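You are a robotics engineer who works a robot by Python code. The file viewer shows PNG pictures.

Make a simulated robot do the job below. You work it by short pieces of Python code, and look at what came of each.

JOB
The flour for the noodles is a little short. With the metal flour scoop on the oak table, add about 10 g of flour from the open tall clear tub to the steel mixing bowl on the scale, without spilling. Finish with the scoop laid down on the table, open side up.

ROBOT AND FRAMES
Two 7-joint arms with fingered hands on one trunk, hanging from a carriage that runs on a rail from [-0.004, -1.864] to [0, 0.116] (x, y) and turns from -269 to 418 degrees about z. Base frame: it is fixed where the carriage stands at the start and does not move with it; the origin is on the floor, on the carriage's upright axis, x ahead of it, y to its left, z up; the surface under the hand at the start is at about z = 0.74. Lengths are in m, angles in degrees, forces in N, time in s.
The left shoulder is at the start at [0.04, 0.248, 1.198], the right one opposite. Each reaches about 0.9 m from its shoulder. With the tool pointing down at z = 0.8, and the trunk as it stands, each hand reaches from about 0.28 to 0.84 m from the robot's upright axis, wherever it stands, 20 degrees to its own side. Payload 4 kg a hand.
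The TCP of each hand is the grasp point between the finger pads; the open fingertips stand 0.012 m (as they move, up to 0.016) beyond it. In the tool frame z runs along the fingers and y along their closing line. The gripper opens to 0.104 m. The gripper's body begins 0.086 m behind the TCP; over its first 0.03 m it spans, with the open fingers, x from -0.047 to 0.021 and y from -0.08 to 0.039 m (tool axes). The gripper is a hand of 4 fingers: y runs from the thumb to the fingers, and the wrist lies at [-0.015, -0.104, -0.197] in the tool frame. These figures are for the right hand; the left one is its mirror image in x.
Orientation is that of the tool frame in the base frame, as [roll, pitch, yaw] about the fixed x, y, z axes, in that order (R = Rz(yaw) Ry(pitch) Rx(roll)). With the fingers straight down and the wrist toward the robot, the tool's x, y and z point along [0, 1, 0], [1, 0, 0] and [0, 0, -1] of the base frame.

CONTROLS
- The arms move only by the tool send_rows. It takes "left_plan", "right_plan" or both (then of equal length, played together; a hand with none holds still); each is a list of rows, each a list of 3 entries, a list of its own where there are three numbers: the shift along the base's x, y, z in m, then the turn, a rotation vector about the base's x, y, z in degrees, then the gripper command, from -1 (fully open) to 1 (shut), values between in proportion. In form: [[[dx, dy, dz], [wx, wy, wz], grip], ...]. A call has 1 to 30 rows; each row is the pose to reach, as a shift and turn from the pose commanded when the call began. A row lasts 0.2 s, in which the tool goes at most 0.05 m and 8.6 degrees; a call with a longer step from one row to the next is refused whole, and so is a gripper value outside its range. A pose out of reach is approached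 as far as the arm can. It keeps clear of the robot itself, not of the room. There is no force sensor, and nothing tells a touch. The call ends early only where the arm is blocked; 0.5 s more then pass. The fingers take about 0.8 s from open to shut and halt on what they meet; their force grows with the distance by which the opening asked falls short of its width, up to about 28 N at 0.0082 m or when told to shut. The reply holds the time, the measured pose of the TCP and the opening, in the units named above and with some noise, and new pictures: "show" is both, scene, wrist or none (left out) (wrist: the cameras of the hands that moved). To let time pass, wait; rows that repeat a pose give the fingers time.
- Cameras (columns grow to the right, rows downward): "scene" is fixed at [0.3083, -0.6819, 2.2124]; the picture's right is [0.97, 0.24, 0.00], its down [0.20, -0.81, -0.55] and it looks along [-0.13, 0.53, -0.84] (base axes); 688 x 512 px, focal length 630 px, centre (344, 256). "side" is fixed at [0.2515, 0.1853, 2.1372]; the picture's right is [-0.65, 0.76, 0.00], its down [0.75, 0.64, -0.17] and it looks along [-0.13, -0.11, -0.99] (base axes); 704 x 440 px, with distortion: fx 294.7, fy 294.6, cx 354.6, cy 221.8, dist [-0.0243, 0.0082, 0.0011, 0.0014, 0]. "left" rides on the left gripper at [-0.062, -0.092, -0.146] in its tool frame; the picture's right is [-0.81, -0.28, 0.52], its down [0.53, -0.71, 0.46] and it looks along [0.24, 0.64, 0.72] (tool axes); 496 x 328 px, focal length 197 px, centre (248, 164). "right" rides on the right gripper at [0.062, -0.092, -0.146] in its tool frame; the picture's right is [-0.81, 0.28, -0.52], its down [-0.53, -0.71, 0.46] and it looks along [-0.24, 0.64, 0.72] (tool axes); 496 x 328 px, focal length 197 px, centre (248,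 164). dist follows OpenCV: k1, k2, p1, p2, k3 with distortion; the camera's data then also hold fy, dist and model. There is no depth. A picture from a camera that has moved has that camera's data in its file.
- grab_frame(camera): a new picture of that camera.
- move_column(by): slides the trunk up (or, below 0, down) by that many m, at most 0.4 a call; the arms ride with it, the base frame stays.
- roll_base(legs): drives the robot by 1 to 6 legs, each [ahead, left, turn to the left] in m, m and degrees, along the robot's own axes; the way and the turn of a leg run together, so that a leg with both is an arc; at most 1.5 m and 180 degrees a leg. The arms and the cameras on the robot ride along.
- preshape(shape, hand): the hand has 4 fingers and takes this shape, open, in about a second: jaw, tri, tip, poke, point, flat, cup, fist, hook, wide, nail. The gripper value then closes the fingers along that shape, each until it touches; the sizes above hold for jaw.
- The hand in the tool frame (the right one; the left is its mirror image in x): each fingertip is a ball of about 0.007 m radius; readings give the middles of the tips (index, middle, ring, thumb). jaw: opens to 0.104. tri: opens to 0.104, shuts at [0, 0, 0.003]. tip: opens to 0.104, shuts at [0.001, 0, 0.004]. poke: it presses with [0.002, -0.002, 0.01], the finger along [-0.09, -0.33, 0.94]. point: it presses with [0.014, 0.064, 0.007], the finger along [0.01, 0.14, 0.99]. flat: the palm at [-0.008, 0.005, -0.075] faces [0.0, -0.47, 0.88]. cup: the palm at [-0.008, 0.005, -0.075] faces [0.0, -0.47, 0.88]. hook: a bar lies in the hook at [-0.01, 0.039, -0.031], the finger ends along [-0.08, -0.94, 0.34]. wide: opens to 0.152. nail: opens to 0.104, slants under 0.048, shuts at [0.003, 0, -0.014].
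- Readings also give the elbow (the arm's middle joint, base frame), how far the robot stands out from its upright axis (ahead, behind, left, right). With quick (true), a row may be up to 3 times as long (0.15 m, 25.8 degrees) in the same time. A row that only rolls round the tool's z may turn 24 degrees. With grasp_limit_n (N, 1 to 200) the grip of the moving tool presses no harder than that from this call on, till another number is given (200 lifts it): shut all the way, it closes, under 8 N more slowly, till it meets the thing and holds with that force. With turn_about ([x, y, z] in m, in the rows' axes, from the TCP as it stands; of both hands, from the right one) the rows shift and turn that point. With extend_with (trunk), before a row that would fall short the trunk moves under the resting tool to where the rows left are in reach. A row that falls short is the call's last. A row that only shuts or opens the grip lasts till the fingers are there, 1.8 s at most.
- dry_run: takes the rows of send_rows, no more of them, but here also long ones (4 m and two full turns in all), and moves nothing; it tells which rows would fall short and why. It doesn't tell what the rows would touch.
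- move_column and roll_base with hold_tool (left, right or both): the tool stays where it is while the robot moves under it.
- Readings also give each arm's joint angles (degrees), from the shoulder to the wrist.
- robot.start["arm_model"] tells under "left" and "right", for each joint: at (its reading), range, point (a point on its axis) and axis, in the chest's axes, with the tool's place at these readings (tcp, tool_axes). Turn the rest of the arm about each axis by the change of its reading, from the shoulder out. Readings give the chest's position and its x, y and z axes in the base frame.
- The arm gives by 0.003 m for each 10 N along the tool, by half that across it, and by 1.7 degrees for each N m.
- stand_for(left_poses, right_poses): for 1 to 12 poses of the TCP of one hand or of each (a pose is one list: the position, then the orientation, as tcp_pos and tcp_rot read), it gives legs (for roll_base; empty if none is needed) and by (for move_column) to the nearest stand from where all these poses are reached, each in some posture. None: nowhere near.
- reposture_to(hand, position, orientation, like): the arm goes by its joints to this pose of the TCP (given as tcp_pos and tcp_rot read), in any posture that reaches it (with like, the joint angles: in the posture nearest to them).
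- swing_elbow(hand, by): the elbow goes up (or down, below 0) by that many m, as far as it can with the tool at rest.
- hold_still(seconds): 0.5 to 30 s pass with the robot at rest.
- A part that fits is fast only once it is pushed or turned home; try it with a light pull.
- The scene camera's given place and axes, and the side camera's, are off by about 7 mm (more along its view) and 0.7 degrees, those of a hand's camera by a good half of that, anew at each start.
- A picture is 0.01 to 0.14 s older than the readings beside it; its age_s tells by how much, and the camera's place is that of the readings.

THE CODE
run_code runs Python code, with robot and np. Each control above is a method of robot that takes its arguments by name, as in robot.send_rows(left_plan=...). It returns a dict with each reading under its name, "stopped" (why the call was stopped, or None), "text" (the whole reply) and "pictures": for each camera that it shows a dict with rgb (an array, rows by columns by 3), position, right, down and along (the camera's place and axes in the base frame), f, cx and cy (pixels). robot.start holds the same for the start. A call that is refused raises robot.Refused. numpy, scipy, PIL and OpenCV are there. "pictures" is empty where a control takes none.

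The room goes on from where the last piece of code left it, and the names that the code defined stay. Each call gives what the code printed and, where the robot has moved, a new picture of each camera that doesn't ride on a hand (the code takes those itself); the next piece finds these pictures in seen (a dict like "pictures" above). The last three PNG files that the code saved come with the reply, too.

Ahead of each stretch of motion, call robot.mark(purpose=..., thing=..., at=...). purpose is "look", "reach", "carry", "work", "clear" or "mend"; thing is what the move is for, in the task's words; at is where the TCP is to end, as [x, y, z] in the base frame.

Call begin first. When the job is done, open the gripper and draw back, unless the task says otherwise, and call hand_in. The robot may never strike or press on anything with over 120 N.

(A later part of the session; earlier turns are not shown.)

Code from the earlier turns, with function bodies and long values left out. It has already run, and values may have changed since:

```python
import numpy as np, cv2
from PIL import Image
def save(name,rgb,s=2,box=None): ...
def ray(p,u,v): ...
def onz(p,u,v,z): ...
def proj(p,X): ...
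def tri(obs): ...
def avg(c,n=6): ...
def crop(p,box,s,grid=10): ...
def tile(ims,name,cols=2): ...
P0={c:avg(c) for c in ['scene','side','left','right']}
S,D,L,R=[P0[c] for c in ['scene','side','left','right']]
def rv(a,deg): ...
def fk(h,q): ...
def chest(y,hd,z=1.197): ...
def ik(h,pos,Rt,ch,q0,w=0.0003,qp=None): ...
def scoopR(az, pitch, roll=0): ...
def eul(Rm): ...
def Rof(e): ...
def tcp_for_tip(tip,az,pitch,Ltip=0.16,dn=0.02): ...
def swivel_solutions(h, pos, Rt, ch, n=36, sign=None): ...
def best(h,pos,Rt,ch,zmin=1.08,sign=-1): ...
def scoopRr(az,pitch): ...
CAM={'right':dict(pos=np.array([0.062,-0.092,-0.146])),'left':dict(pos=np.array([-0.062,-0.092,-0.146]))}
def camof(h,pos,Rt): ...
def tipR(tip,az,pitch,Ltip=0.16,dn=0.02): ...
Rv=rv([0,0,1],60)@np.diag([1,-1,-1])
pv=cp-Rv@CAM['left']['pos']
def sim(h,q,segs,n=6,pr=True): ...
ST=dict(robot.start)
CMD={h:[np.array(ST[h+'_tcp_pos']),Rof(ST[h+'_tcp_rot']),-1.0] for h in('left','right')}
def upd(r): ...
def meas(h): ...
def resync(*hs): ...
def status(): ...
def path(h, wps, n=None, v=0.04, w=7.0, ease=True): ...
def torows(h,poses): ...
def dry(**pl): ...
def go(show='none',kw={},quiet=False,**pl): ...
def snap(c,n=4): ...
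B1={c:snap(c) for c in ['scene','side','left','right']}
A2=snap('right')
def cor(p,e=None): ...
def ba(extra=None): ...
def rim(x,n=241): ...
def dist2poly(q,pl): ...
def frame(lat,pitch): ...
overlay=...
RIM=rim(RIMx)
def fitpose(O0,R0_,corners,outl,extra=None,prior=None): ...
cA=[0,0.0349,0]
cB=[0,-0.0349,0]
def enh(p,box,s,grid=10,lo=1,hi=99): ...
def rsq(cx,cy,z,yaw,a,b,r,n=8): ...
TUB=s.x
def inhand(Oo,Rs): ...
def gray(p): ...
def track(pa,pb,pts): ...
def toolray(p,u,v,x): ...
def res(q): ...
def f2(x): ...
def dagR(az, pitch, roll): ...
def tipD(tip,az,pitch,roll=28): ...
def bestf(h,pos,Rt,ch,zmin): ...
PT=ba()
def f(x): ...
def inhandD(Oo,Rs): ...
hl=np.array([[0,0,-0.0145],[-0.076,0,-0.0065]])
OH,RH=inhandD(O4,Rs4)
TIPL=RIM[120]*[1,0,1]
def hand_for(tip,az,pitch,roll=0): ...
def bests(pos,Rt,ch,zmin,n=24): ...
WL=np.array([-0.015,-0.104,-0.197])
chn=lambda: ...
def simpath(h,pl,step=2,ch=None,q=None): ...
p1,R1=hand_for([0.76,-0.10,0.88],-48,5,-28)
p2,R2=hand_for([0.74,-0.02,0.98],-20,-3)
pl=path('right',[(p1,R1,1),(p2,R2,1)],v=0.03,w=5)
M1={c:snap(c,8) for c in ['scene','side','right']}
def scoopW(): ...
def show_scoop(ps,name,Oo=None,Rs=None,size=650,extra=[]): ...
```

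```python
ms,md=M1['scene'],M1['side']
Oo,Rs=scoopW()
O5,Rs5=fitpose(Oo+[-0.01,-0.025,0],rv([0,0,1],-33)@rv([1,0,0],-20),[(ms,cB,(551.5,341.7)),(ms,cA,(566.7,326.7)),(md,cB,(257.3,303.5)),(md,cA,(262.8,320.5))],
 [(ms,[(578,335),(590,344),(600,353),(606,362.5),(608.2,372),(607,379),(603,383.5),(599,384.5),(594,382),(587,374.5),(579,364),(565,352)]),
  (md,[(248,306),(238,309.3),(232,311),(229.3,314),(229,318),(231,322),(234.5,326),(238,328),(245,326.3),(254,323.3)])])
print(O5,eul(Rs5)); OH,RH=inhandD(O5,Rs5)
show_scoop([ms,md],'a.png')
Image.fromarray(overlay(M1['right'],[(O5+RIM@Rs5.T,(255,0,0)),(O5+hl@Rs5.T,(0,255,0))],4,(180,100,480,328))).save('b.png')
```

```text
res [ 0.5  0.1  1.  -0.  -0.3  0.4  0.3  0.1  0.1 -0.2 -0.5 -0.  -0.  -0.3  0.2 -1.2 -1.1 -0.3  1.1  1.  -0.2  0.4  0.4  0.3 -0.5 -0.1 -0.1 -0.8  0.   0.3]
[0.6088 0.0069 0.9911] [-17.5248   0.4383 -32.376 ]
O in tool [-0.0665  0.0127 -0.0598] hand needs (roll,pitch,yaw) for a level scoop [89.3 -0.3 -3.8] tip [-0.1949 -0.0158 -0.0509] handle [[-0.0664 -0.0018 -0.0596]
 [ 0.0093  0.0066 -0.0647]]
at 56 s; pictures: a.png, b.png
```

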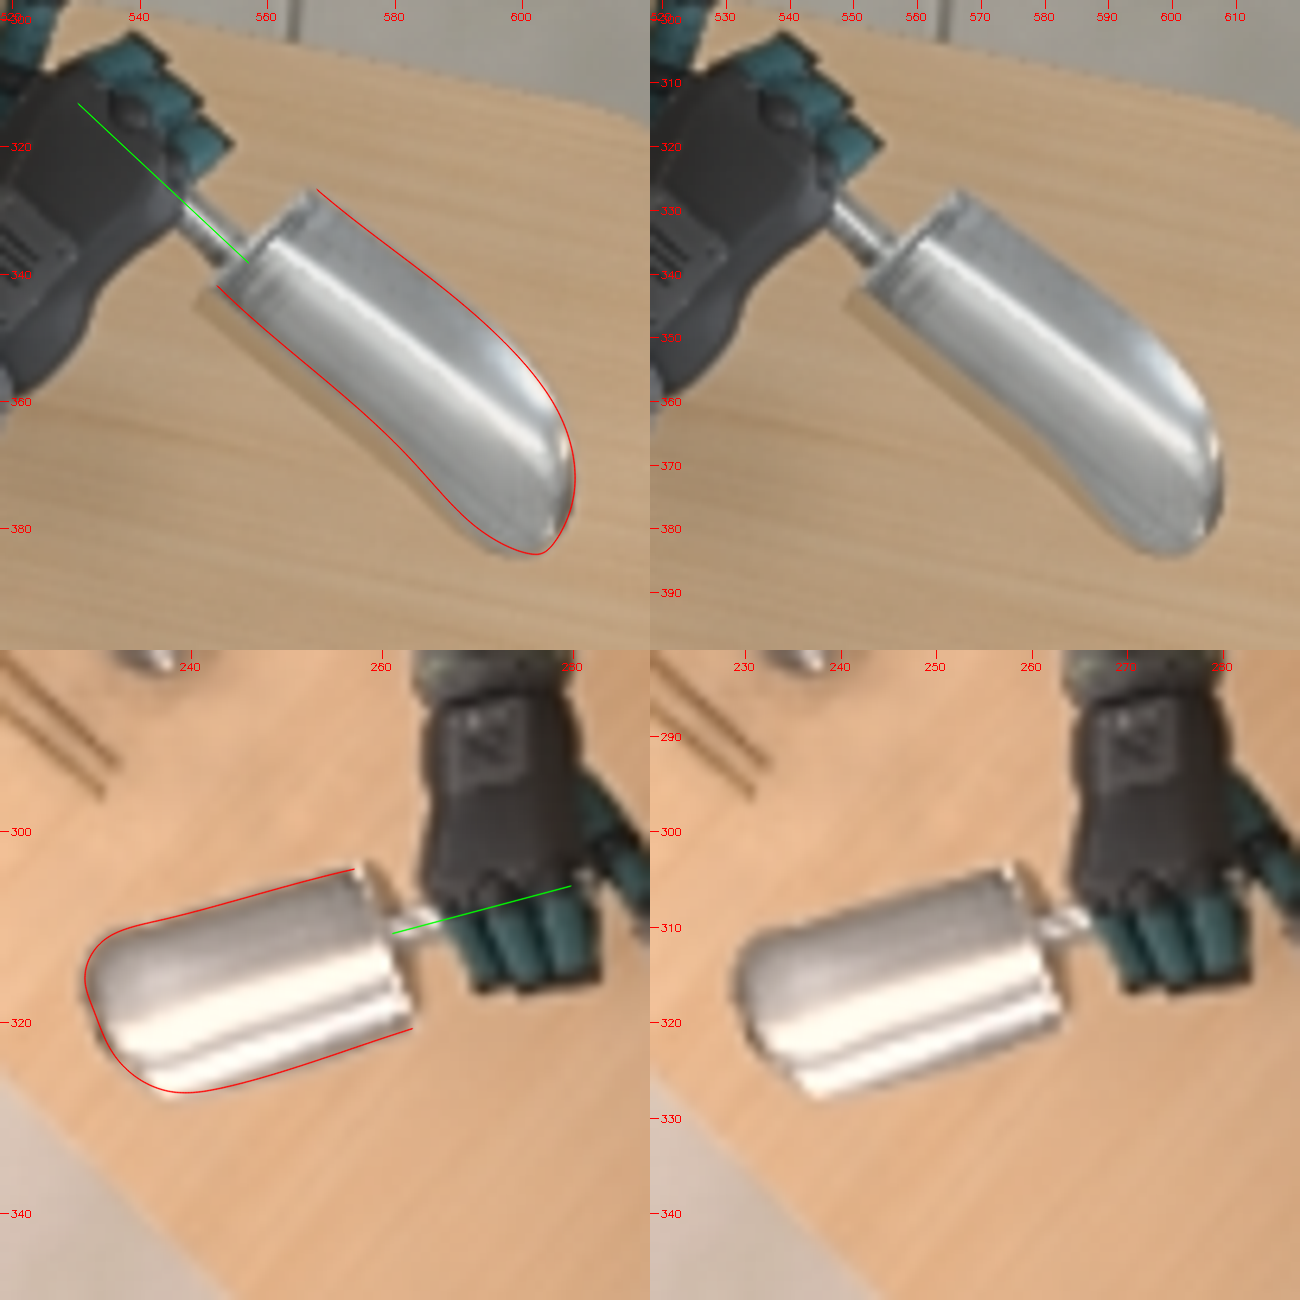

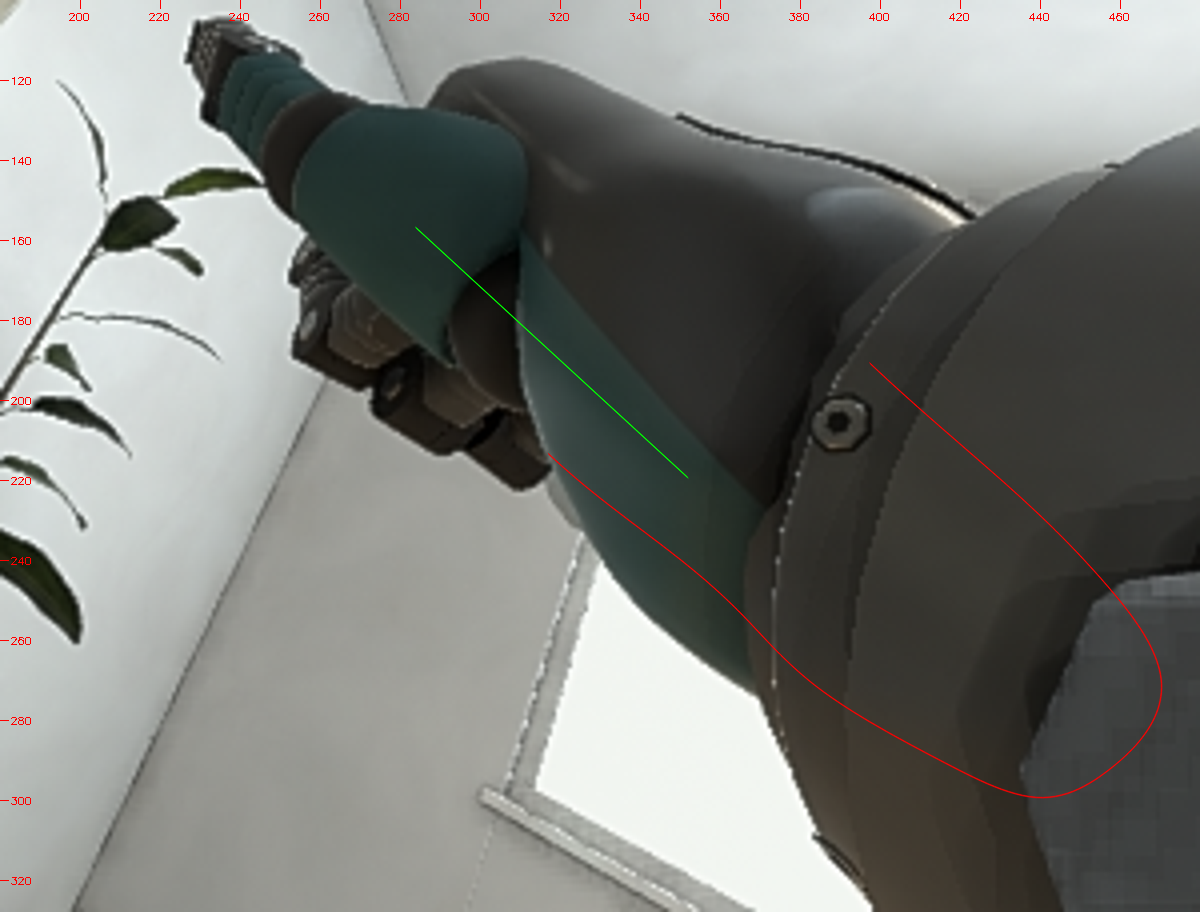

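```python
r=robot.hold_still(seconds=2.5); upd(r); print(ST['right_fingertips'],ST['right_gripper_width'])
M2={c:snap(c,8) for c in ['scene','side','right']}
print(track(ms,M2['scene'],[(551.5,341.7),(566.7,326.7),(606,378),(597,384)]).round(1).tolist(),track(md,M2['side'],[(257.3,303.5),(262.8,320.5),(237,327),(230,313)]).round(1).tolist())
show_scoop([M2['scene'],M2['side']],'a.png')
```

```text
[[0.0069, -0.0057, -0.062], [-0.0105, -0.0079, -0.0681], [-0.0269, -0.0064, -0.0722], [0.0523, 0.0475, -0.0423]] 0.0002
[[-0.800000011920929, 0.5], [-0.699999988079071, -0.0], [-1.899999976158142, 2.0], [-1.5, 1.7999999523162842]] [[-0.10000000149011612, -0.800000011920929], [-0.5, -0.5], [0.20000000298023224, -1.399999976158142], [-0.0, -1.2999999523162842]]
at 59 s; pictures: scene, side, a.png
```

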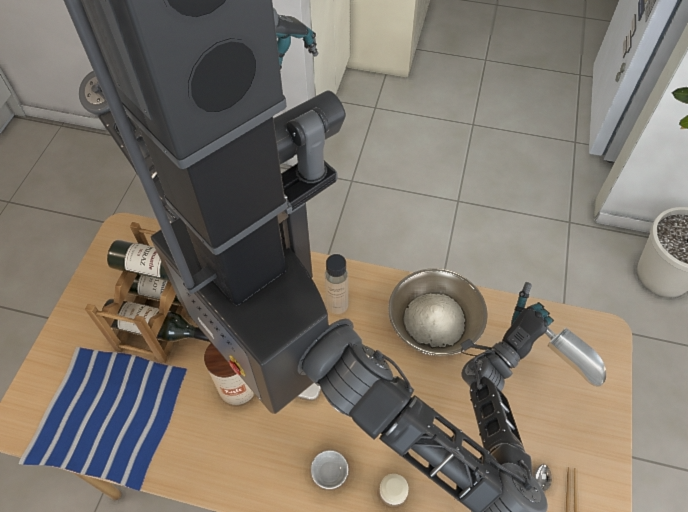

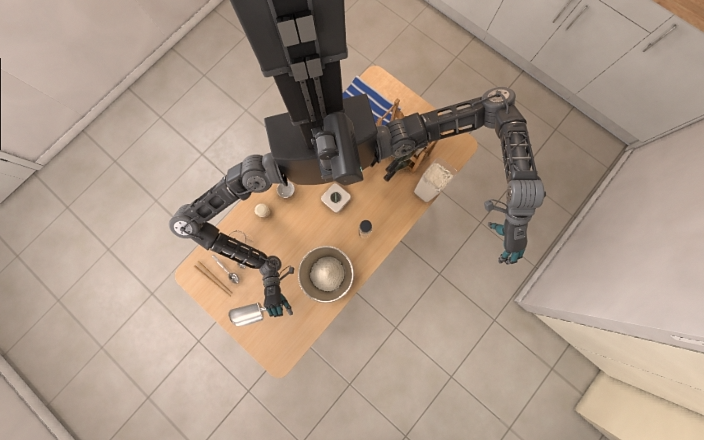

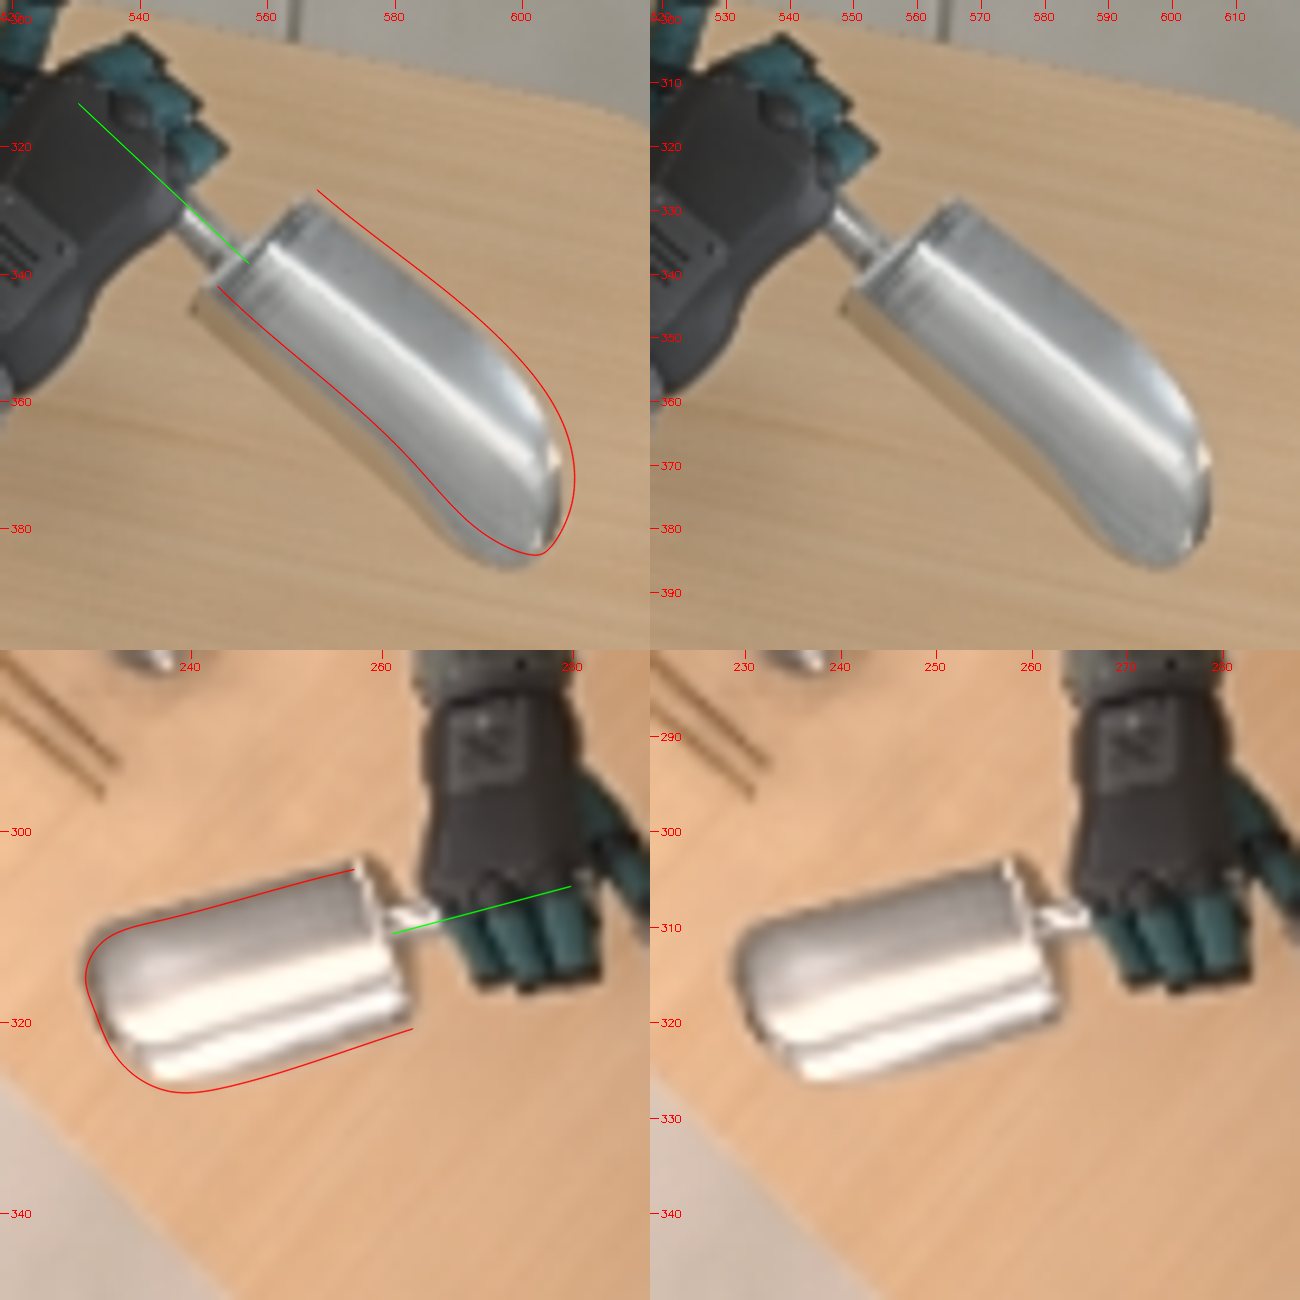

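```python
tile([crop(M2['side'],(310,100,460,250),4.6),crop(B1['side'],(350,100,460,210),6.3),crop(A2,(310,10,460,130),4.6),crop(P0['scene'],(80,210,280,410),3.5,20)],'a.png')
Image.fromarray(crop(M2['side'],(160,200,310,335),8)).save('b.png')
```

```text
at 59 s; pictures: a.png, b.png
```

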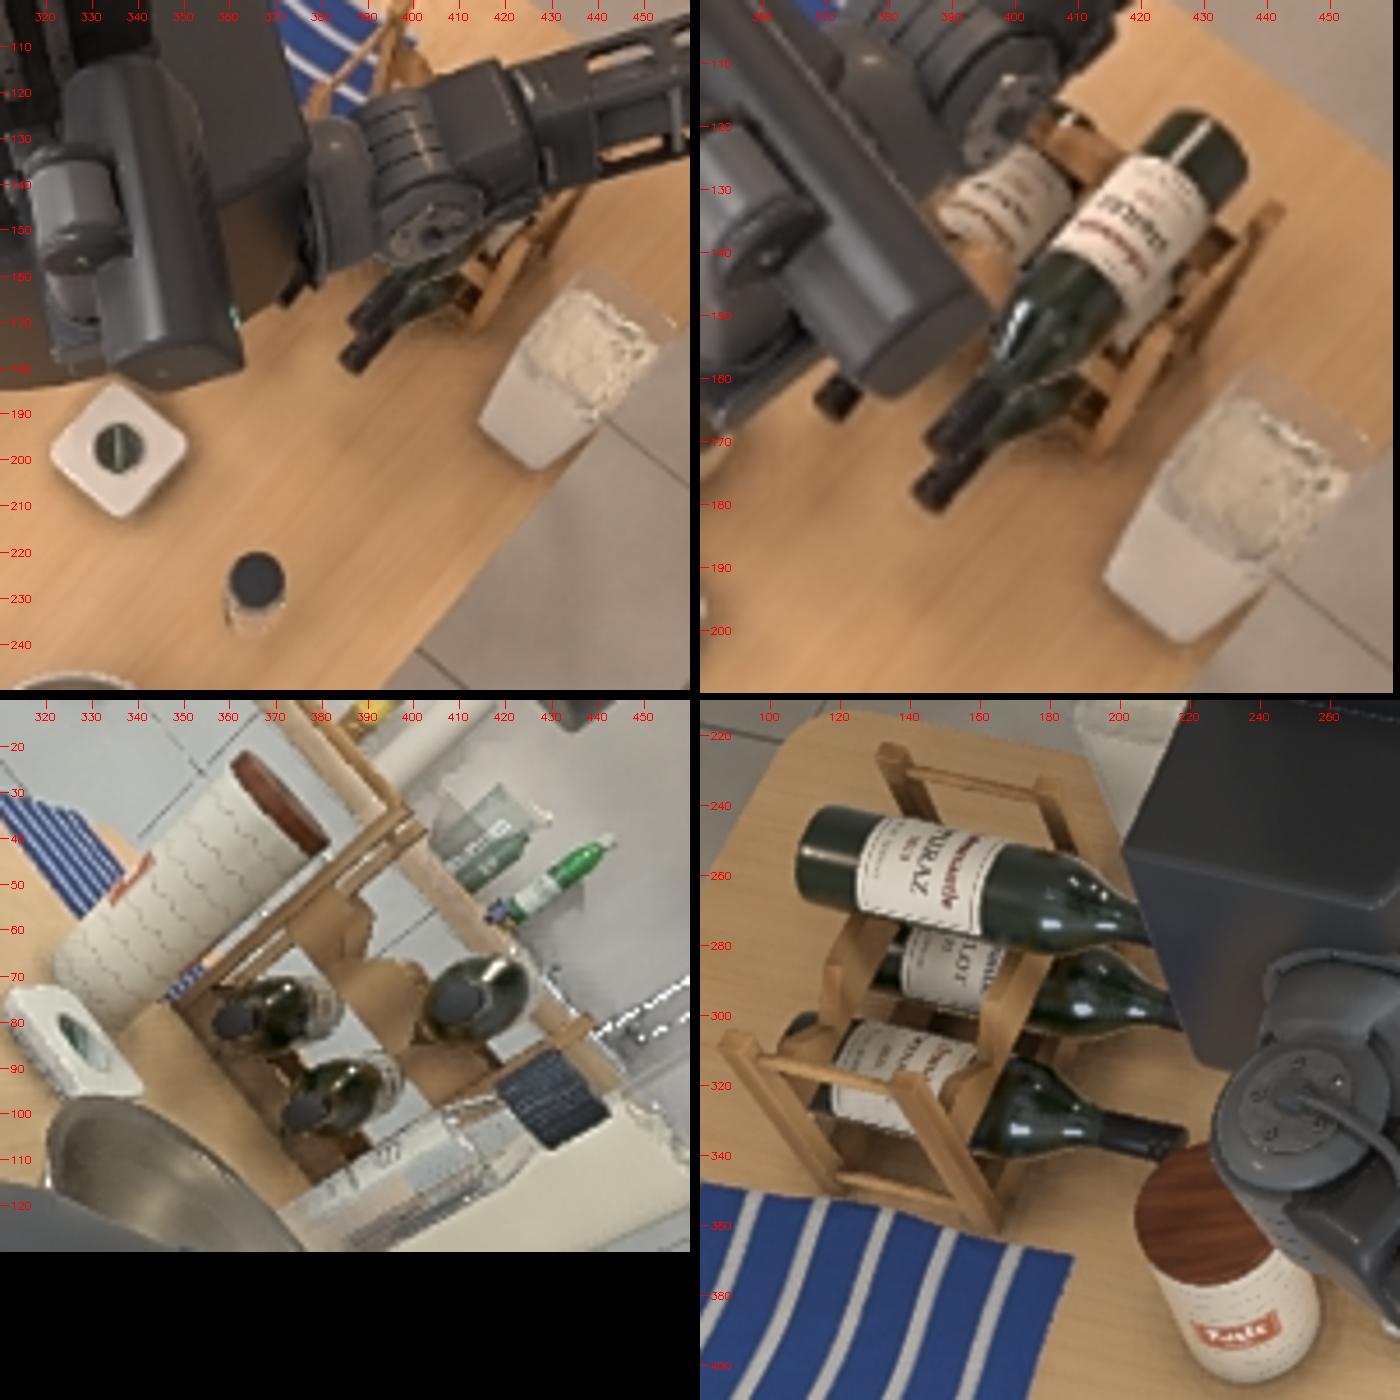

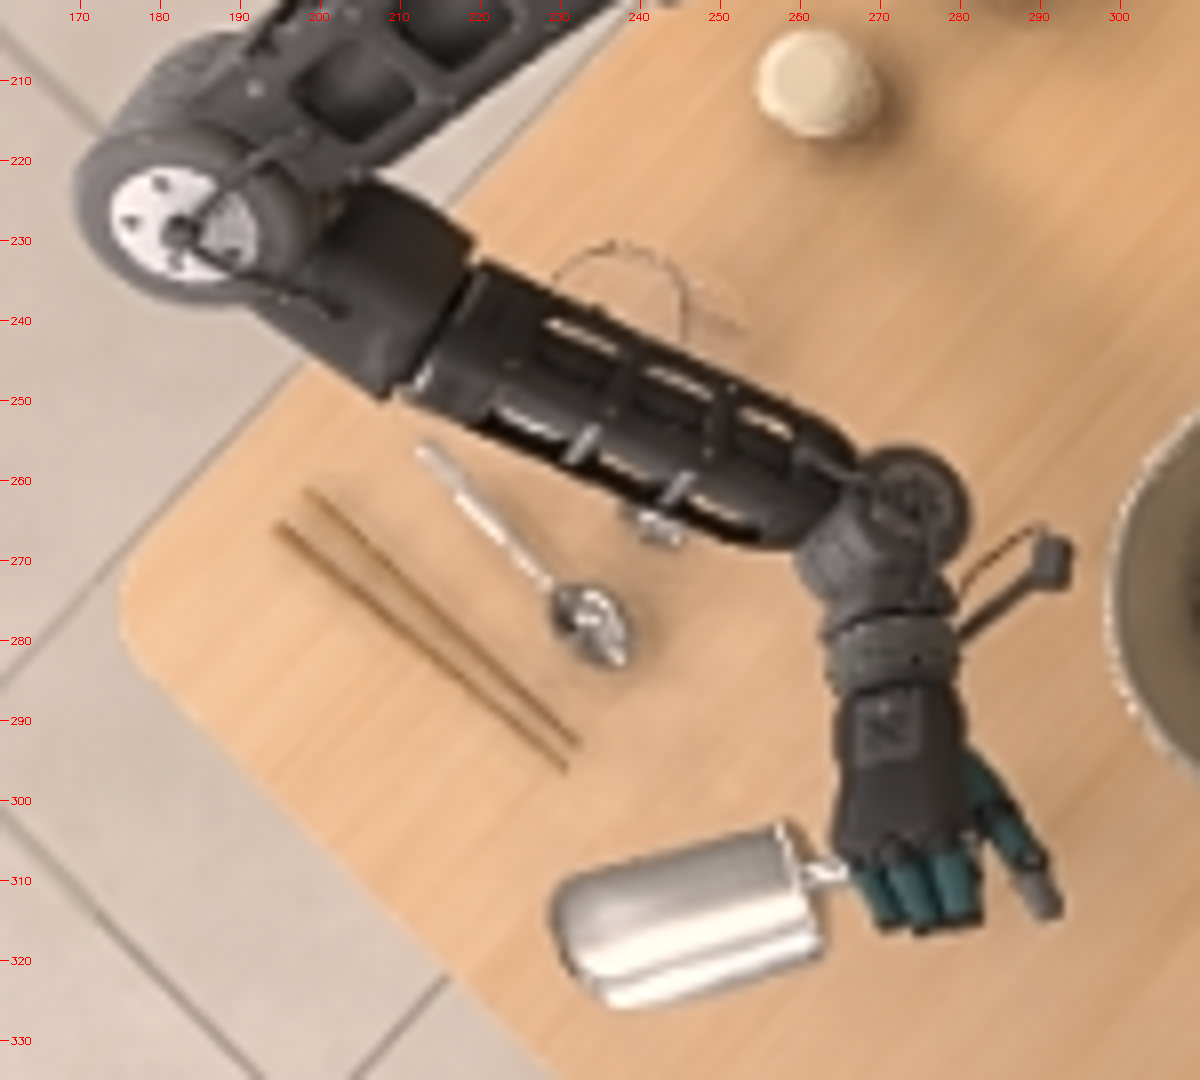

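```python
Db=B1['side']
neck=tri([(cor(Db),387.5,170),(cor(A2),409.5,75.5)]); bot=tri([(cor(Db),430.5,122),(cor(S),112,254)])
jar=tri([(cor(S),222.5,357),(cor(A2),372,31)]); post=tri([(cor(Db),440,133),(cor(S),135,224)]); post2=tri([(cor(S),181,234),(cor(A2),437,80)]); post3=tri([(cor(S),141,318),(cor(A2),400,35)])
print('neck',neck,'bottom',bot,'jar',jar,'posts',post,post2,post3)
ms,md=M2['scene'],M2['side']
O5,Rs5=fitpose(O5,Rs5,[(ms,cB,(550.7,342.2)),(ms,cA,(565.7,327.5)),(md,cB,(257.2,302.7)),(md,cA,(262.3,320))],
 [(ms,[(577,336.3),(589,345.7),(598.5,355),(604,364),(606.2,373),(605,381),(601,385.5),(597,386.5),(592,384),(585.5,376),(577.5,365.3),(564,353)]),
  (md,[(248,305),(238,308.2),(232,309.7),(229.3,312.7),(229,316.7),(231,321),(234.5,324.7),(238,326.3),(245,325),(254,322.4)])])
OH,RH=inhandD(O5,Rs5)
nk=neck[0]; bt=bot[0]; ax=(bt-nk)/np.linalg.norm(bt-nk)
OBST=[('neck',nk,nk+ax*0.09,0.016),('wine',nk+ax*0.13,bt,0.04),('jar',jar[0]-[0,0,0.03],jar[0]-[0,0,0.2],0.055),('post',post[0],post2[0],0.012),('post3',post3[0],post3[0]-[0.1,0,0],0.012),
      ('bottle',PT['cap']-[0,0,0.015],PT['cap']-[0,0,0.2],0.027),('glass',np.array([0.525,-0.325,0.83]),np.array([0.525,-0.325,0.76]),0.045)]
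def segd(a,b,c,d):
    t=np.linspace(0,1,15)[:,None]; A=a+(b-a)*t; B=c+(d-c)*t; return np.min(np.linalg.norm(A[:,None]-B[None],axis=2))
def body(p,Rt,elb=None,h='right'):
    m=np.array([1 if h=='right' else -1,1,1]); T=lambda v:p+Rt@(np.array(v)*m)
    B=[('wrist',T(WL),T(WL),0.05),('hand',T(WL),T([-0.012,-0.03,-0.1]),0.036),('fist',T([0.005,0.0,-0.055]),T([-0.025,0.0,-0.055]),0.032),('cam',T([0.062,-0.092,-0.146]),T([0.062,-0.092,-0.146]),0.02)]
    if elb is not None: B.append(('fore',T(WL),elb,0.045))
    return B
def clear(p,Rt,elb=None,h='right',n=3):
    o=[(round(segd(a,b,c,d)-r-r2,3),n1,n2) for n1,a,b,r in body(p,Rt,elb,h) for n2,c,d,r2 in OBST]; return [(float(a),b,c) for a,b,c in sorted(o)[:n]]
for roll in (0,-12):
  for az,tipxy in [(90,[-0.264,0.232]),(135,[-0.299,0.222])]:
    for pt,zz in [(45,0.925),(40,0.925),(33,0.945),(28,0.96),(15,1.02),(0,1.08),(-8,1.11)]:
        p,Rt=hand_for(tipxy+[zz],az,pt,roll); print(roll,az,pt,zz,'wr',(p+Rt@WL).round(3),clear(p,Rt))
```

```text
neck (array([-0.1607,  0.0042,  0.9171]), [0.0011, 0.0011]) bottom (array([-0.4598,  0.005 ,  0.9163]), [0.0005, 0.0005]) jar (array([-0.0981, -0.1911,  0.9229]), [0.0006, 0.0006]) posts (array([-0.4161,  0.0743,  0.9654]), [0.0009, 0.0009]) (array([-0.2966,  0.0746,  0.9585]), [0.0022, 0.0022]) (array([-0.2972, -0.1568,  0.9612]), [0.0041, 0.0041])
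res [ 0.5  0.1  1.4  0.3 -0.3  0.4  0.5 -0.2  0.1 -0.3 -0.4  0.   0.  -0.4  0.1 -1.3 -1.4 -0.1  1.   1.  -0.2  0.5  0.5  0.3 -0.6 -0.4 -0.3 -0.6  0.   0.1]
O in tool [-0.0667  0.0124 -0.0628] hand needs (roll,pitch,yaw) for a level scoop [90.2 -1.5 -2.9] tip [-0.1946 -0.0188 -0.0564] handle [[-0.0663 -0.0021 -0.0629]
 [ 0.0093  0.0078 -0.0667]]
0 90 45 0.925 wr [-0.133  0.038  0.991] [(0.02, 'wrist', 'neck'), (0.034, 'hand', 'neck'), (0.062, 'hand', 'post')]
0 90 40 0.925 wr [-0.133  0.033  0.974] [(0.004, 'wrist', 'neck'), (0.018, 'hand', 'neck'), (0.051, 'hand', 'post')]
0 90 33 0.945 wr [-0.133  0.028  0.97 ] [(-0.002, 'wrist', 'neck'), (0.012, 'hand', 'neck'), (0.051, 'hand', 'post')]
0 90 28 0.96 wr [-0.133  0.027  0.967] [(-0.005, 'wrist', 'neck'), (0.009, 'hand', 'neck'), (0.052, 'hand', 'post')]
0 90 15 1.02 wr [-0.133  0.031  0.981] [(0.008, 'wrist', 'neck'), (0.022, 'hand', 'neck'), (0.066, 'cam', 'neck')]
0 90 0 1.08 wr [-0.133  0.048  0.99 ] [(0.023, 'wrist', 'neck'), (0.037, 'hand', 'neck'), (0.053, 'cam', 'neck')]
0 90 -8 1.11 wr [-0.133  0.062  0.995] [(0.035, 'wrist', 'neck'), (0.044, 'cam', 'neck'), (0.049, 'hand', 'neck')]
0 135 45 0.925 wr [-0.069  0.178  0.991] [(0.09, 'fist', 'post'), (0.113, 'wrist', 'bottle'), (0.117, 'hand', 'post')]
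0 135 40 0.925 wr [-0.065  0.174  0.974] [(0.084, 'fist', 'post'), (0.105, 'wrist', 'bottle'), (0.113, 'hand', 'post')]
0 135 33 0.945 wr [-0.062  0.171  0.97 ] [(0.089, 'fist', 'post'), (0.099, 'wrist', 'bottle'), (0.113, 'hand', 'bottle')]
0 135 28 0.96 wr [-0.061  0.17   0.967] [(0.093, 'fist', 'post'), (0.098, 'wrist', 'bottle'), (0.112, 'hand', 'bottle')]
0 135 15 1.02 wr [-0.064  0.172  0.981] [(0.104, 'wrist', 'bottle'), (0.115, 'cam', 'bottle'), (0.117, 'fist', 'post')]
0 135 0 1.08 wr [-0.076  0.185  0.99 ] [(0.119, 'cam', 'bottle'), (0.121, 'cam', 'neck'), (0.122, 'wrist', 'bottle')]
0 135 -8 1.11 wr [-0.086  0.195  0.995] [(0.118, 'cam', 'neck'), (0.127, 'cam', 'bottle'), (0.137, 'fist', 'post')]
-12 90 45 0.925 wr [-0.117  0.059  1.012] [(0.052, 'wrist', 'neck'), (0.063, 'fist', 'post'), (0.066, 'hand', 'neck')]
-12 90 40 0.925 wr [-0.117  0.052  0.997] [(0.037, 'wrist', 'neck'), (0.05, 'fist', 'post'), (0.051, 'hand', 'neck')]
-12 90 33 0.945 wr [-0.117  0.044  0.994] [(0.031, 'wrist', 'neck'), (0.045, 'hand', 'neck'), (0.05, 'fist', 'post')]
-12 90 28 0.96 wr [-0.117  0.041  0.993] [(0.029, 'wrist', 'neck'), (0.043, 'hand', 'neck'), (0.051, 'fist', 'post')]
-12 90 15 1.02 wr [-0.117  0.038  1.009] [(0.041, 'wrist', 'neck'), (0.055, 'hand', 'neck'), (0.075, 'fist', 'post')]
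-12 90 0 1.08 wr [-0.117  0.048  1.019] [(0.053, 'wrist', 'neck'), (0.067, 'hand', 'neck'), (0.069, 'cam', 'neck')]
-12 90 -8 1.11 wr [-0.117  0.058  1.024] [(0.061, 'cam', 'neck'), (0.061, 'wrist', 'neck'), (0.075, 'hand', 'neck')]
-12 135 45 0.925 wr [-0.072  0.203  1.012] [(0.087, 'fist', 'post'), (0.121, 'hand', 'post'), (0.126, 'fist', 'wine')]
-12 135 40 0.925 wr [-0.068  0.199  0.997] [(0.081, 'fist', 'post'), (0.117, 'fist', 'wine'), (0.117, 'hand', 'post')]
-12 135 33 0.945 wr [-0.062  0.193  0.994] [(0.086, 'fist', 'post'), (0.116, 'wrist', 'bottle'), (0.118, 'fist', 'wine')]
-12 135 28 0.96 wr [-0.06   0.191  0.993] [(0.09, 'fist', 'post'), (0.113, 'wrist', 'bottle'), (0.119, 'fist', 'wine')]
-12 135 15 1.02 wr [-0.058  0.189  1.009] [(0.113, 'fist', 'post'), (0.116, 'wrist', 'bottle'), (0.118, 'cam', 'bottle')]
-12 135 0 1.08 wr [-0.065  0.196  1.019] [(0.118, 'cam', 'bottle'), (0.128, 'wrist', 'bottle'), (0.129, 'fist', 'post')]
-12 135 -8 1.11 wr [-0.072  0.203  1.024] [(0.123, 'cam', 'bottle'), (0.134, 'fist', 'post'), (0.139, 'wrist', 'bottle')]
at 59 s; pictures: none, as the robot has not moved
```

```python
RO=-15
def bests(pos,Rt,ch,zmin,n=24):
    s=[(q,min(m,-q[5]-10),e) for q,m,e in swivel_solutions('right',pos,Rt,ch,n,-1) if e[2]>zmin and q[2]<30]
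    return max(s,key=lambda x:x[1]) if s else (None,-1,None)
res_=[]
for y in [-0.175,-0.25,-0.32,-0.4]:
    for hd in [80,90,100,110,120]:
      for zc in (1.2,1.28):
        ch=chest(y,hd,zc); ps=[hand_for([-0.264,0.22,zz],90,pt,RO) for pt,zz in [(-8,1.11),(28,0.96),(50,0.93)]]
        bs=[bests(*p_,ch,1.03) for p_ in ps]
        res_.append((min(b[1] for b in bs),y,hd,zc,bs,ps))
res_.sort(key=lambda r:-r[0])
for r in res_[:10]: print(round(r[0]),r[1:4],[b[0].round() for b in r[4]],r[4][1][2].round(2),clear(*r[5][1],r[4][1][2],n=2))
print('bowl')
for y in [-0.175,-0.25,-0.32]:
    for hd in [10,25,40]:
        ch=chest(y,hd)
        mb={az:round(min(bests(*hand_for([0.35,0.09,zz],az,pt,RO),ch,1.0)[1] for pt,zz in [(-5,0.98),(25,0.89),(55,0.86)])) for az in (0,20,40,60)}
        print(y,hd,mb,round(best('left',pv,Rv,ch,1.0,-1)[1]))
```

```text
21 (-0.175, 120, 1.28) [array([  73.,   18., -120.,  118.,  -72.,  -64.,  117.]), array([ 42.,  24., -97., 114., -79., -51., 139.]), array([ 45.,  28., -93., 118., -64., -52., 151.])] [0.18 0.21 1.05] [(0.033, 'wrist', 'neck'), (0.035, 'fore', 'bottle')]
19 (-0.175, 110, 1.2) [array([  81.,   12., -112.,  121.,  -62.,  -56.,  117.]), array([  77.,   10., -115.,  119.,  -55.,  -67.,  146.]), array([  67.,   18., -101.,  121.,  -46.,  -57.,  153.])] [0.14 0.25 1.11] [(0.033, 'wrist', 'neck'), (0.038, 'fore', 'neck')]
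19 (-0.175, 110, 1.28) [array([  59.,   16., -107.,  113.,  -83.,  -45.,  120.]), array([ 42.,  17., -97., 109., -82., -44., 143.]), array([ 46.,  19., -93., 112., -64., -44., 153.])] [0.21 0.17 1.04] [(0.019, 'fore', 'bottle'), (0.033, 'wrist', 'neck')]
17 (-0.175, 100, 1.2) [array([  67.,    8., -102.,  116.,  -71.,  -38.,  117.]), array([  63.,    7., -105.,  113.,  -62.,  -49.,  142.]), array([  67.,    9., -101.,  115.,  -46.,  -49.,  155.])] [0.2  0.19 1.05] [(0.027, 'fore', 'bottle'), (0.033, 'wrist', 'neck')]
17 (-0.175, 120, 1.2) [array([  82.,   19., -115.,  127.,  -60.,  -63.,  113.]), array([  79.,   17., -118.,  124.,  -54.,  -75.,  143.]), array([  68.,   26., -102.,  127.,  -46.,  -64.,  151.])] [0.1  0.29 1.12] [(0.033, 'wrist', 'neck'), (0.038, 'fore', 'neck')]
16 (-0.175, 100, 1.28) [array([  58.,    8., -106.,  107.,  -89.,  -39.,  128.]), array([ 42.,  10., -98., 104., -86., -37., 149.]), array([ 46.,  11., -94., 107., -66., -37., 156.])] [0.23 0.12 1.04] [(0.012, 'fore', 'bottle'), (0.033, 'wrist', 'neck')]
16 (-0.25, 120, 1.2) [array([  81.,   30., -111.,  123.,  -68.,  -52.,  123.]), array([  63.,   31., -100.,  121.,  -63.,  -52.,  143.]), array([ 65.,  34., -94., 122., -48., -51., 156.])] [0.19 0.2  1.06] [(0.033, 'wrist', 'neck'), (0.038, 'fore', 'bottle')]
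15 (-0.4, 90, 1.2) [array([  63.,    0.,  -85.,   77., -149.,  -29., -156.]), array([  70.,   -0.,  -98.,   76., -104.,  -31., -156.]), array([  82.,   -2., -107.,   74.,  -82.,  -32., -141.])] [ 0.22 -0.06  1.08] [(0.033, 'wrist', 'neck'), (0.038, 'fore', 'neck')]
14 (-0.25, 110, 1.2) [array([  79.,   20., -108.,  116.,  -72.,  -46.,  129.]), array([ 63.,  21., -99., 114., -65., -45., 147.]), array([ 65.,  24., -94., 115., -49., -44., 158.])] [0.21 0.16 1.05] [(0.023, 'fore', 'bottle'), (0.033, 'wrist', 'neck')]
14 (-0.25, 120, 1.28) [array([  72.,   27., -114.,  114.,  -80.,  -55.,  129.]), array([ 39.,  30., -86., 111., -85., -41., 150.]), array([ 42.,  33., -82., 114., -67., -40., 158.])] [0.22 0.14 1.05] [(0.022, 'fore', 'bottle'), (0.033, 'wrist', 'neck')]
bowl
-0.175 10 {0: 11, 20: -1, 40: 12, 60: 15} 51
-0.175 25 {0: 14, 20: 9, 40: 5, 60: 8} 64
-0.175 40 {0: 16, 20: 8, 40: 5, 60: 6} 54
-0.25 10 {0: 11, 20: -1, 40: 13, 60: 18} 62
-0.25 25 {0: 14, 20: 10, 40: 5, 60: 14} 60
-0.25 40 {0: 16, 20: 5, 40: 6, 60: 11} 36
-0.32 10 {0: 0, 20: -1, 40: 12, 60: 13} 56
-0.32 25 {0: 12, 20: 5, 40: 6, 60: 19} 41
-0.32 40 {0: 16, 20: 7, 40: 6, 60: 16} -1
at 59 s; pictures: none, as the robot has not moved
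```

```python
def bests(pos,Rt,ch,zmin,n=24,sg=1):
    s=[(q,min(m,abs(q[5])-5),e) for q,m,e in swivel_solutions('right',pos,Rt,ch,n,sg) if e[2]>zmin and q[2]<30 and (sg<0 or q[4]>-60)]
    return max(s,key=lambda x:x[1]) if s else (None,-1,None)
res_=[]
for y in [-0.175,-0.25,-0.32,-0.4,-0.5]:
    for hd in [80,90,100,110,120]:
        zc=1.2
        ch=chest(y,hd,zc); ps=[hand_for([-0.264,0.22,zz],90,pt,RO) for pt,zz in [(-8,1.11),(28,0.96),(50,0.93)]]
        bs=[bests(*p_,ch,1.06) for p_ in ps]
        res_.append((min(b[1] for b in bs),y,hd,zc,bs,ps))
res_.sort(key=lambda r:-r[0])
for r in res_[:10]: print(round(r[0]),r[1:4],[b[0].round() for b in r[4]],r[4][1][2].round(2),clear(*r[5][1],r[4][1][2],n=2))
print('bowl')
for y in [-0.175,-0.25,-0.32]:
    for hd in [10,25,40]:
        ch=chest(y,hd)
        mb={az:round(min(bests(*hand_for([0.35,0.09,zz],az,pt,RO),ch,1.0)[1] for pt,zz in [(-5,0.98),(25,0.89),(55,0.86)])) for az in (0,20,40,60,80)}
        print(y,hd,mb,round(best('left',pv,Rv,ch,1.0,-1)[1]))
for az in (20,40,60):
    print(az,[ (b[0].round(),b[2].round(2)) for b in [bests(*hand_for([0.35,0.09,zz],az,pt,RO),chest(-0.25,25),1.0) for pt,zz in [(-5,0.98),(25,0.89),(55,0.86)]]])
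```

```text
34 (-0.32, 110, 1.2) [array([  77.,   25., -103.,  109.,   96.,   39.,  -36.]), array([  74.,   23., -106.,  107.,  111.,   46.,  -16.]), array([  77.,   25., -102.,  107.,  126.,   42.,   -4.])] [0.21 0.11 1.11] [(0.033, 'wrist', 'neck'), (0.038, 'fore', 'neck')]
34 (-0.4, 110, 1.2) [array([  86.,   24., -112.,   97.,   88.,   45.,  -16.]), array([  83.,   22., -113.,   96.,  106.,   48.,    3.]), array([  86.,   24., -110.,   95.,  117.,   40.,   18.])] [0.2  0.04 1.15] [(0.033, 'wrist', 'neck'), (0.038, 'fore', 'neck')]
33 (-0.32, 100, 1.2) [array([  87.,   10., -114.,  100.,   97.,   47.,  -25.]), array([  73.,   12., -104.,   99.,  106.,   41.,   -9.]), array([  87.,   10., -113.,   98.,  125.,   45.,   11.])] [0.22 0.07 1.1 ] [(0.033, 'wrist', 'neck'), (0.038, 'fore', 'neck')]
32 (-0.25, 100, 1.2) [array([  78.,   10., -107.,  109.,  102.,   41.,  -43.]), array([  75.,    9., -109.,  107.,  116.,   49.,  -21.]), array([  78.,   11., -105.,  108.,  130.,   46.,   -8.])] [0.21 0.14 1.1 ] [(0.033, 'wrist', 'neck'), (0.038, 'fore', 'neck')]
32 (-0.4, 120, 1.2) [array([  89.,   36., -115.,  107.,   95.,   48.,  -24.]), array([  71.,   38., -100.,  106.,  104.,   42.,   -8.]), array([  89.,   37., -114.,  105.,  122.,   45.,   13.])] [0.22 0.07 1.11] [(0.033, 'wrist', 'neck'), (0.038, 'fore', 'neck')]
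30 (-0.4, 100, 1.2) [array([  84.,   11., -109.,   87.,   80.,   43.,   -6.]), array([  81.,   10., -111.,   87.,   99.,   43.,   11.]), array([  84.,   11., -108.,   85.,  110.,   35.,   27.])] [0.21 0.   1.14] [(0.033, 'wrist', 'neck'), (0.038, 'fore', 'neck')]
29 (-0.5, 120, 1.2) [array([  83.,   38., -106.,   90.,   74.,   43.,   -1.]), array([  80.,   36., -108.,   89.,   93.,   43.,   16.]), array([  83.,   37., -105.,   87.,  102.,   34.,   33.])] [ 0.2  -0.02  1.14] [(0.033, 'wrist', 'neck'), (0.038, 'fore', 'neck')]
29 (-0.5, 110, 1.2) [array([  82.,   22., -104.,   78.,   66.,   43.,    9.]), array([  79.,   21., -106.,   78.,   85.,   40.,   26.]), array([  91.,   18., -118.,   75.,  103.,   40.,   46.])] [ 0.2  -0.06  1.13] [(0.033, 'wrist', 'neck'), (0.038, 'fore', 'neck')]
28 (-0.25, 110, 1.2) [array([  79.,   20., -108.,  116.,  108.,   46.,  -51.]), array([  76.,   18., -111.,  114.,  119.,   56.,  -26.]), array([  79.,   21., -107.,  115.,  133.,   53.,  -11.])] [0.18 0.18 1.11] [(0.033, 'wrist', 'neck'), (0.038, 'fore', 'neck')]
27 (-0.32, 120, 1.2) [array([  78.,   36., -105.,  117.,  102.,   43.,  -44.]), array([  75.,   34., -108.,  115.,  115.,   53.,  -21.]), array([  78.,   37., -104.,  115.,  129.,   48.,   -7.])] [0.2  0.15 1.12] [(0.033, 'wrist', 'neck'), (0.038, 'fore', 'neck')]
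bowl
-0.175 10 {0: 20, 20: 29, 40: 26, 60: 42, 80: 15} 51
-0.175 25 {0: 24, 20: 20, 40: 24, 60: 33, 80: 24} 64
-0.175 40 {0: 16, 20: 11, 40: 13, 60: 21, 80: 30} 54
-0.25 10 {0: 11, 20: 24, 40: 27, 60: 32, 80: 14} 62
-0.25 25 {0: 21, 20: 31, 40: 26, 60: 34, 80: 24} 60
-0.25 40 {0: 29, 20: 23, 40: 24, 60: 31, 80: 31} 36
-0.32 10 {0: 0, 20: 13, 40: 20, 60: 19, 80: 8} 56
-0.32 25 {0: 12, 20: 26, 40: 31, 60: 36, 80: 22} 41
-0.32 40 {0: 25, 20: 34, 40: 27, 60: 32, 80: 31} -1
20 [(array([  54.,   17., -105.,  106.,   69.,   36.,  -29.]), array([ 0.4 , -0.41,  1.  ])), (array([  55.,   17., -106.,  108.,   90.,   40.,  -18.]), array([ 0.4 , -0.41,  1.01])), (array([  74.,   15., -112.,  111.,  120.,   46.,    2.]), array([ 0.44, -0.38,  1.1 ]))]
40 [(array([ 53.,  27., -98., 105.,  21.,  40.,  23.]), array([ 0.41, -0.46,  1.01])), (array([  67.,   24., -114.,  108.,   60.,   42.,   23.]), array([ 0.44, -0.44,  1.07])), (array([  85.,   19., -121.,  109.,   88.,   41.,   42.]), array([ 0.46, -0.4 ,  1.16]))]
60 [(array([ 50.,  29., -88.,  97.,  -4.,  63.,  54.]), array([ 0.4 , -0.48,  1.01])), (array([ 51.,  31., -89., 100.,   1.,  51.,  79.]), array([ 0.41, -0.49,  1.01])), (array([  70.,   27., -101.,   99.,   21.,   39.,  101.]), array([ 0.45, -0.45,  1.09]))]
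at 59 s; pictures: none, as the robot has not moved
```

```python
def look_pose(h,cp,target,uv,spin):
    # tool pose with the camera at cp and target at pixel uv; spin about the line of sight from the 'hand to the left of the sight' attitude
    dc=CAM[h]['R']@np.array([(uv[0]-248)/196.6,(uv[1]-164)/196.6,1]); dc/=np.linalg.norm(dc)
    dw=np.array(target,float)-cp; dw/=np.linalg.norm(dw)
    hd_=-CAM[h]['pos']; a=hd_-dc*(hd_@dc); a/=np.linalg.norm(a)
    left=np.cross([0,0,1],dw); left/=np.linalg.norm(left); b=rv(dw,spin)@left
    Rt=np.stack([dw,b,np.cross(dw,b)],1)@np.stack([dc,a,np.cross(dc,a)],1).T
    return np.array(cp)-Rt@CAM[h]['pos'],Rt
YB,HT=-0.27,105
chT=chest(YB,HT,1.2)
tgt=np.array([-0.264,0.17,0.99])
for cp in [(-0.45,0.19,1.10),(-0.46,0.19,1.07),(-0.44,0.21,1.12)]:
    for spin in (-20,0,20):
        p,Rt=look_pose('left',np.array(cp),tgt,(392,150),spin); b=best('left',p,Rt,chT,1.1,-1)
        ft=p+np.array(ST['left_fingertips'])@Rt.T
        print(cp,spin,p.round(3),eul(Rt).round(),round(b[1]),None if b[0] is None else b[0].round(),'tips',ft[[0,2,3]].round(2).tolist())
p,Rt=look_pose('left',np.array((-0.45,0.19,1.10)),tgt,(392,150),0); cv_=camof('left',p,Rt)
print(proj(cv_,rsq(*TUB,n=2)).round().tolist())
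for pt,zz in [(40,0.925),(10,1.08)]:
    pp,Rr=hand_for([-0.264,0.23,zz],90,pt,RO); print(proj(cv_,pp+Rr@OH+RIM[::40]@(Rr@RH).T).round().tolist())
# right arm: joint move to the carrying posture
pa,Ra=hand_for([-0.264,0.19,1.13],90,12,RO)
sols=[x for x in swivel_solutions('right',pa,Ra,chT,36,1) if x[1]>10 and x[0][2]<30 and x[0][4]>0]
qt=min(sols,key=lambda x:abs(x[0][2]+103))[0]; print('target',qt.round())
q0=np.array(ST['right_joint angles']); c,Rc=chn()
for s in np.linspace(0,1,11):
    p,Rq,pts_=fk('right',q0+(qt-q0)*s); pw=Rc@p+c; Rw=Rc@Rq
    print(round(s,1),pw.round(2),'tip',(pw+Rw@(OH+RH@TIPL)).round(2),'n',(Rw@RH[:,2]).round(2),'wr',(Rc@pts_[5]+c).round(2),'cam',(pw+Rw@CAM['right']['pos']).round(2),clear(pw,Rw,Rc@pts_[3]+c,n=1))
pT,RT=pw,Rw
```

```text
(-0.45, 0.19, 1.1) -20 [-0.336  0.287  0.994] [155.  15. 116.] 34 [ 68.  40. -62.  60. 130. -74. -62.] tips [[-0.29, 0.31, 1.02], [-0.3, 0.34, 1.01], [-0.38, 0.26, 0.97]]
(-0.45, 0.19, 1.1) 0 [-0.315  0.292  1.028] [147.  -1. 105.] 25 [ 70.  40. -64.  62. 139. -75. -81.] tips [[-0.27, 0.3, 1.06], [-0.27, 0.33, 1.06], [-0.36, 0.28, 0.99]]
(-0.45, 0.19, 1.1) 20 [-0.296  0.282  1.062] [142. -17.  95.] 27 [ 66.  39. -54.  65. 137. -80. -95.] tips [[-0.25, 0.27, 1.09], [-0.25, 0.3, 1.11], [-0.34, 0.29, 1.03]]
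(-0.46, 0.19, 1.07) -20 [-0.332  0.286  0.98 ] [147.  19. 114.] 19 [ 69.  39. -70.  55. 145. -74. -69.] tips [[-0.29, 0.31, 1.01], [-0.3, 0.34, 1.0], [-0.37, 0.26, 0.95]]
(-0.46, 0.19, 1.07) 0 [-0.317  0.291  1.016] [139.   2. 105.] 20 [ 66.  38. -60.  57. 144. -77. -84.] tips [[-0.27, 0.3, 1.05], [-0.28, 0.33, 1.05], [-0.36, 0.28, 0.98]]
(-0.46, 0.19, 1.07) 20 [-0.303  0.283  1.053] [134. -15.  98.] 12 [  67.   40.  -62.   61.  152.  -79. -102.] tips [[-0.26, 0.27, 1.09], [-0.26, 0.3, 1.1], [-0.34, 0.29, 1.01]]
(-0.44, 0.21, 1.12) -20 [-0.326  0.295  1.005] [159.  12. 110.] 35 [ 73.  35. -65.  55. 128. -80. -65.] tips [[-0.27, 0.31, 1.02], [-0.28, 0.34, 1.02], [-0.37, 0.27, 0.98]]
(-0.44, 0.21, 1.12) 0 [-0.302  0.297  1.037] [152.  -2.  98.] 31 [ 70.  33. -56.  57. 127. -84. -80.] tips [[-0.25, 0.3, 1.06], [-0.25, 0.33, 1.07], [-0.35, 0.29, 1.01]]
(-0.44, 0.21, 1.12) 20 [-0.281  0.285  1.069] [147. -18.  87.] 29 [ 71.  34. -57.  61. 135. -86. -96.] tips [[-0.23, 0.27, 1.09], [-0.23, 0.3, 1.11], [-0.33, 0.3, 1.04]]
[[328.0, 148.0], [315.0, 162.0], [317.0, 198.0], [339.0, 205.0], [453.0, 166.0], [472.0, 140.0], [419.0, 112.0], [391.0, 117.0], [328.0, 148.0]]
[[445.0, 116.0], [398.0, 183.0], [371.0, 228.0], [356.0, 221.0], [340.0, 180.0], [353.0, 140.0], [380.0, 91.0]]
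[[475.0, -142.0], [357.0, -9.0], [294.0, 78.0], [279.0, 104.0], [285.0, 56.0], [324.0, -5.0], [388.0, -82.0]]
target [  87.   14. -102.  120.  132.   49.  -44.]
0.0 [0.59 0.09 0.96] tip [ 0.71 -0.08  0.96] n [0.19 0.25 0.95] wr [ 0.47 -0.1   0.92] cam [ 0.44 -0.01  0.92] [(0.109, 'fore', 'glass')]
0.1 [0.55 0.13 0.9 ] tip [ 0.68 -0.02  0.93] n [0.3  0.51 0.8 ] wr [ 0.44 -0.06  0.93] cam [0.41 0.02 0.91] [(0.124, 'fore', 'glass')]
0.2 [0.48 0.17 0.86] tip [0.64 0.05 0.9 ] n [0.27 0.74 0.62] wr [ 0.41 -0.02  0.95] cam [0.36 0.04 0.91] [(0.136, 'fore', 'glass')]
0.3 [0.38 0.2  0.85] tip [0.57 0.14 0.89] n [0.09 0.86 0.49] wr [0.38 0.01 0.97] cam [0.31 0.05 0.93] [(0.147, 'fore', 'glass')]
0.4 [0.27 0.22 0.88] tip [0.48 0.22 0.89] n [-0.14  0.86  0.49] wr [0.35 0.04 0.99] cam [0.26 0.05 0.96] [(0.129, 'cam', 'bottle')]
0.5 [0.18 0.22 0.93] tip [0.37 0.28 0.93] n [-0.31  0.74  0.59] wr [0.31 0.06 1.02] cam [0.22 0.05 1.  ] [(0.091, 'fist', 'bottle')]
0.6 [0.1  0.21 1.  ] tip [0.27 0.32 0.98] n [-0.35  0.57  0.74] wr [0.28 0.08 1.04] cam [0.19 0.05 1.03] [(0.081, 'fist', 'bottle')]
0.7 [0.05 0.21 1.07] tip [0.21 0.33 1.04] n [-0.28  0.42  0.87] wr [0.24 0.09 1.07] cam [0.15 0.05 1.07] [(0.1, 'cam', 'bottle')]
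0.8 [0.02 0.21 1.13] tip [0.17 0.34 1.1 ] n [-0.15  0.32  0.94] wr [0.2  0.09 1.09] cam [0.12 0.06 1.09] [(0.108, 'wrist', 'bottle')]
0.9 [-0.    0.23  1.16] tip [0.17 0.33 1.12] n [-0.04  0.29  0.96] wr [0.17 0.09 1.1 ] cam [0.08 0.07 1.12] [(0.105, 'wrist', 'bottle')]
1.0 [-0.01  0.25  1.17] tip [0.18 0.32 1.13] n [-0.01  0.33  0.94] wr [0.13 0.08 1.12] cam [0.04 0.08 1.13] [(0.106, 'wrist', 'bottle')]
at 59 s; pictures: none, as the robot has not moved
```

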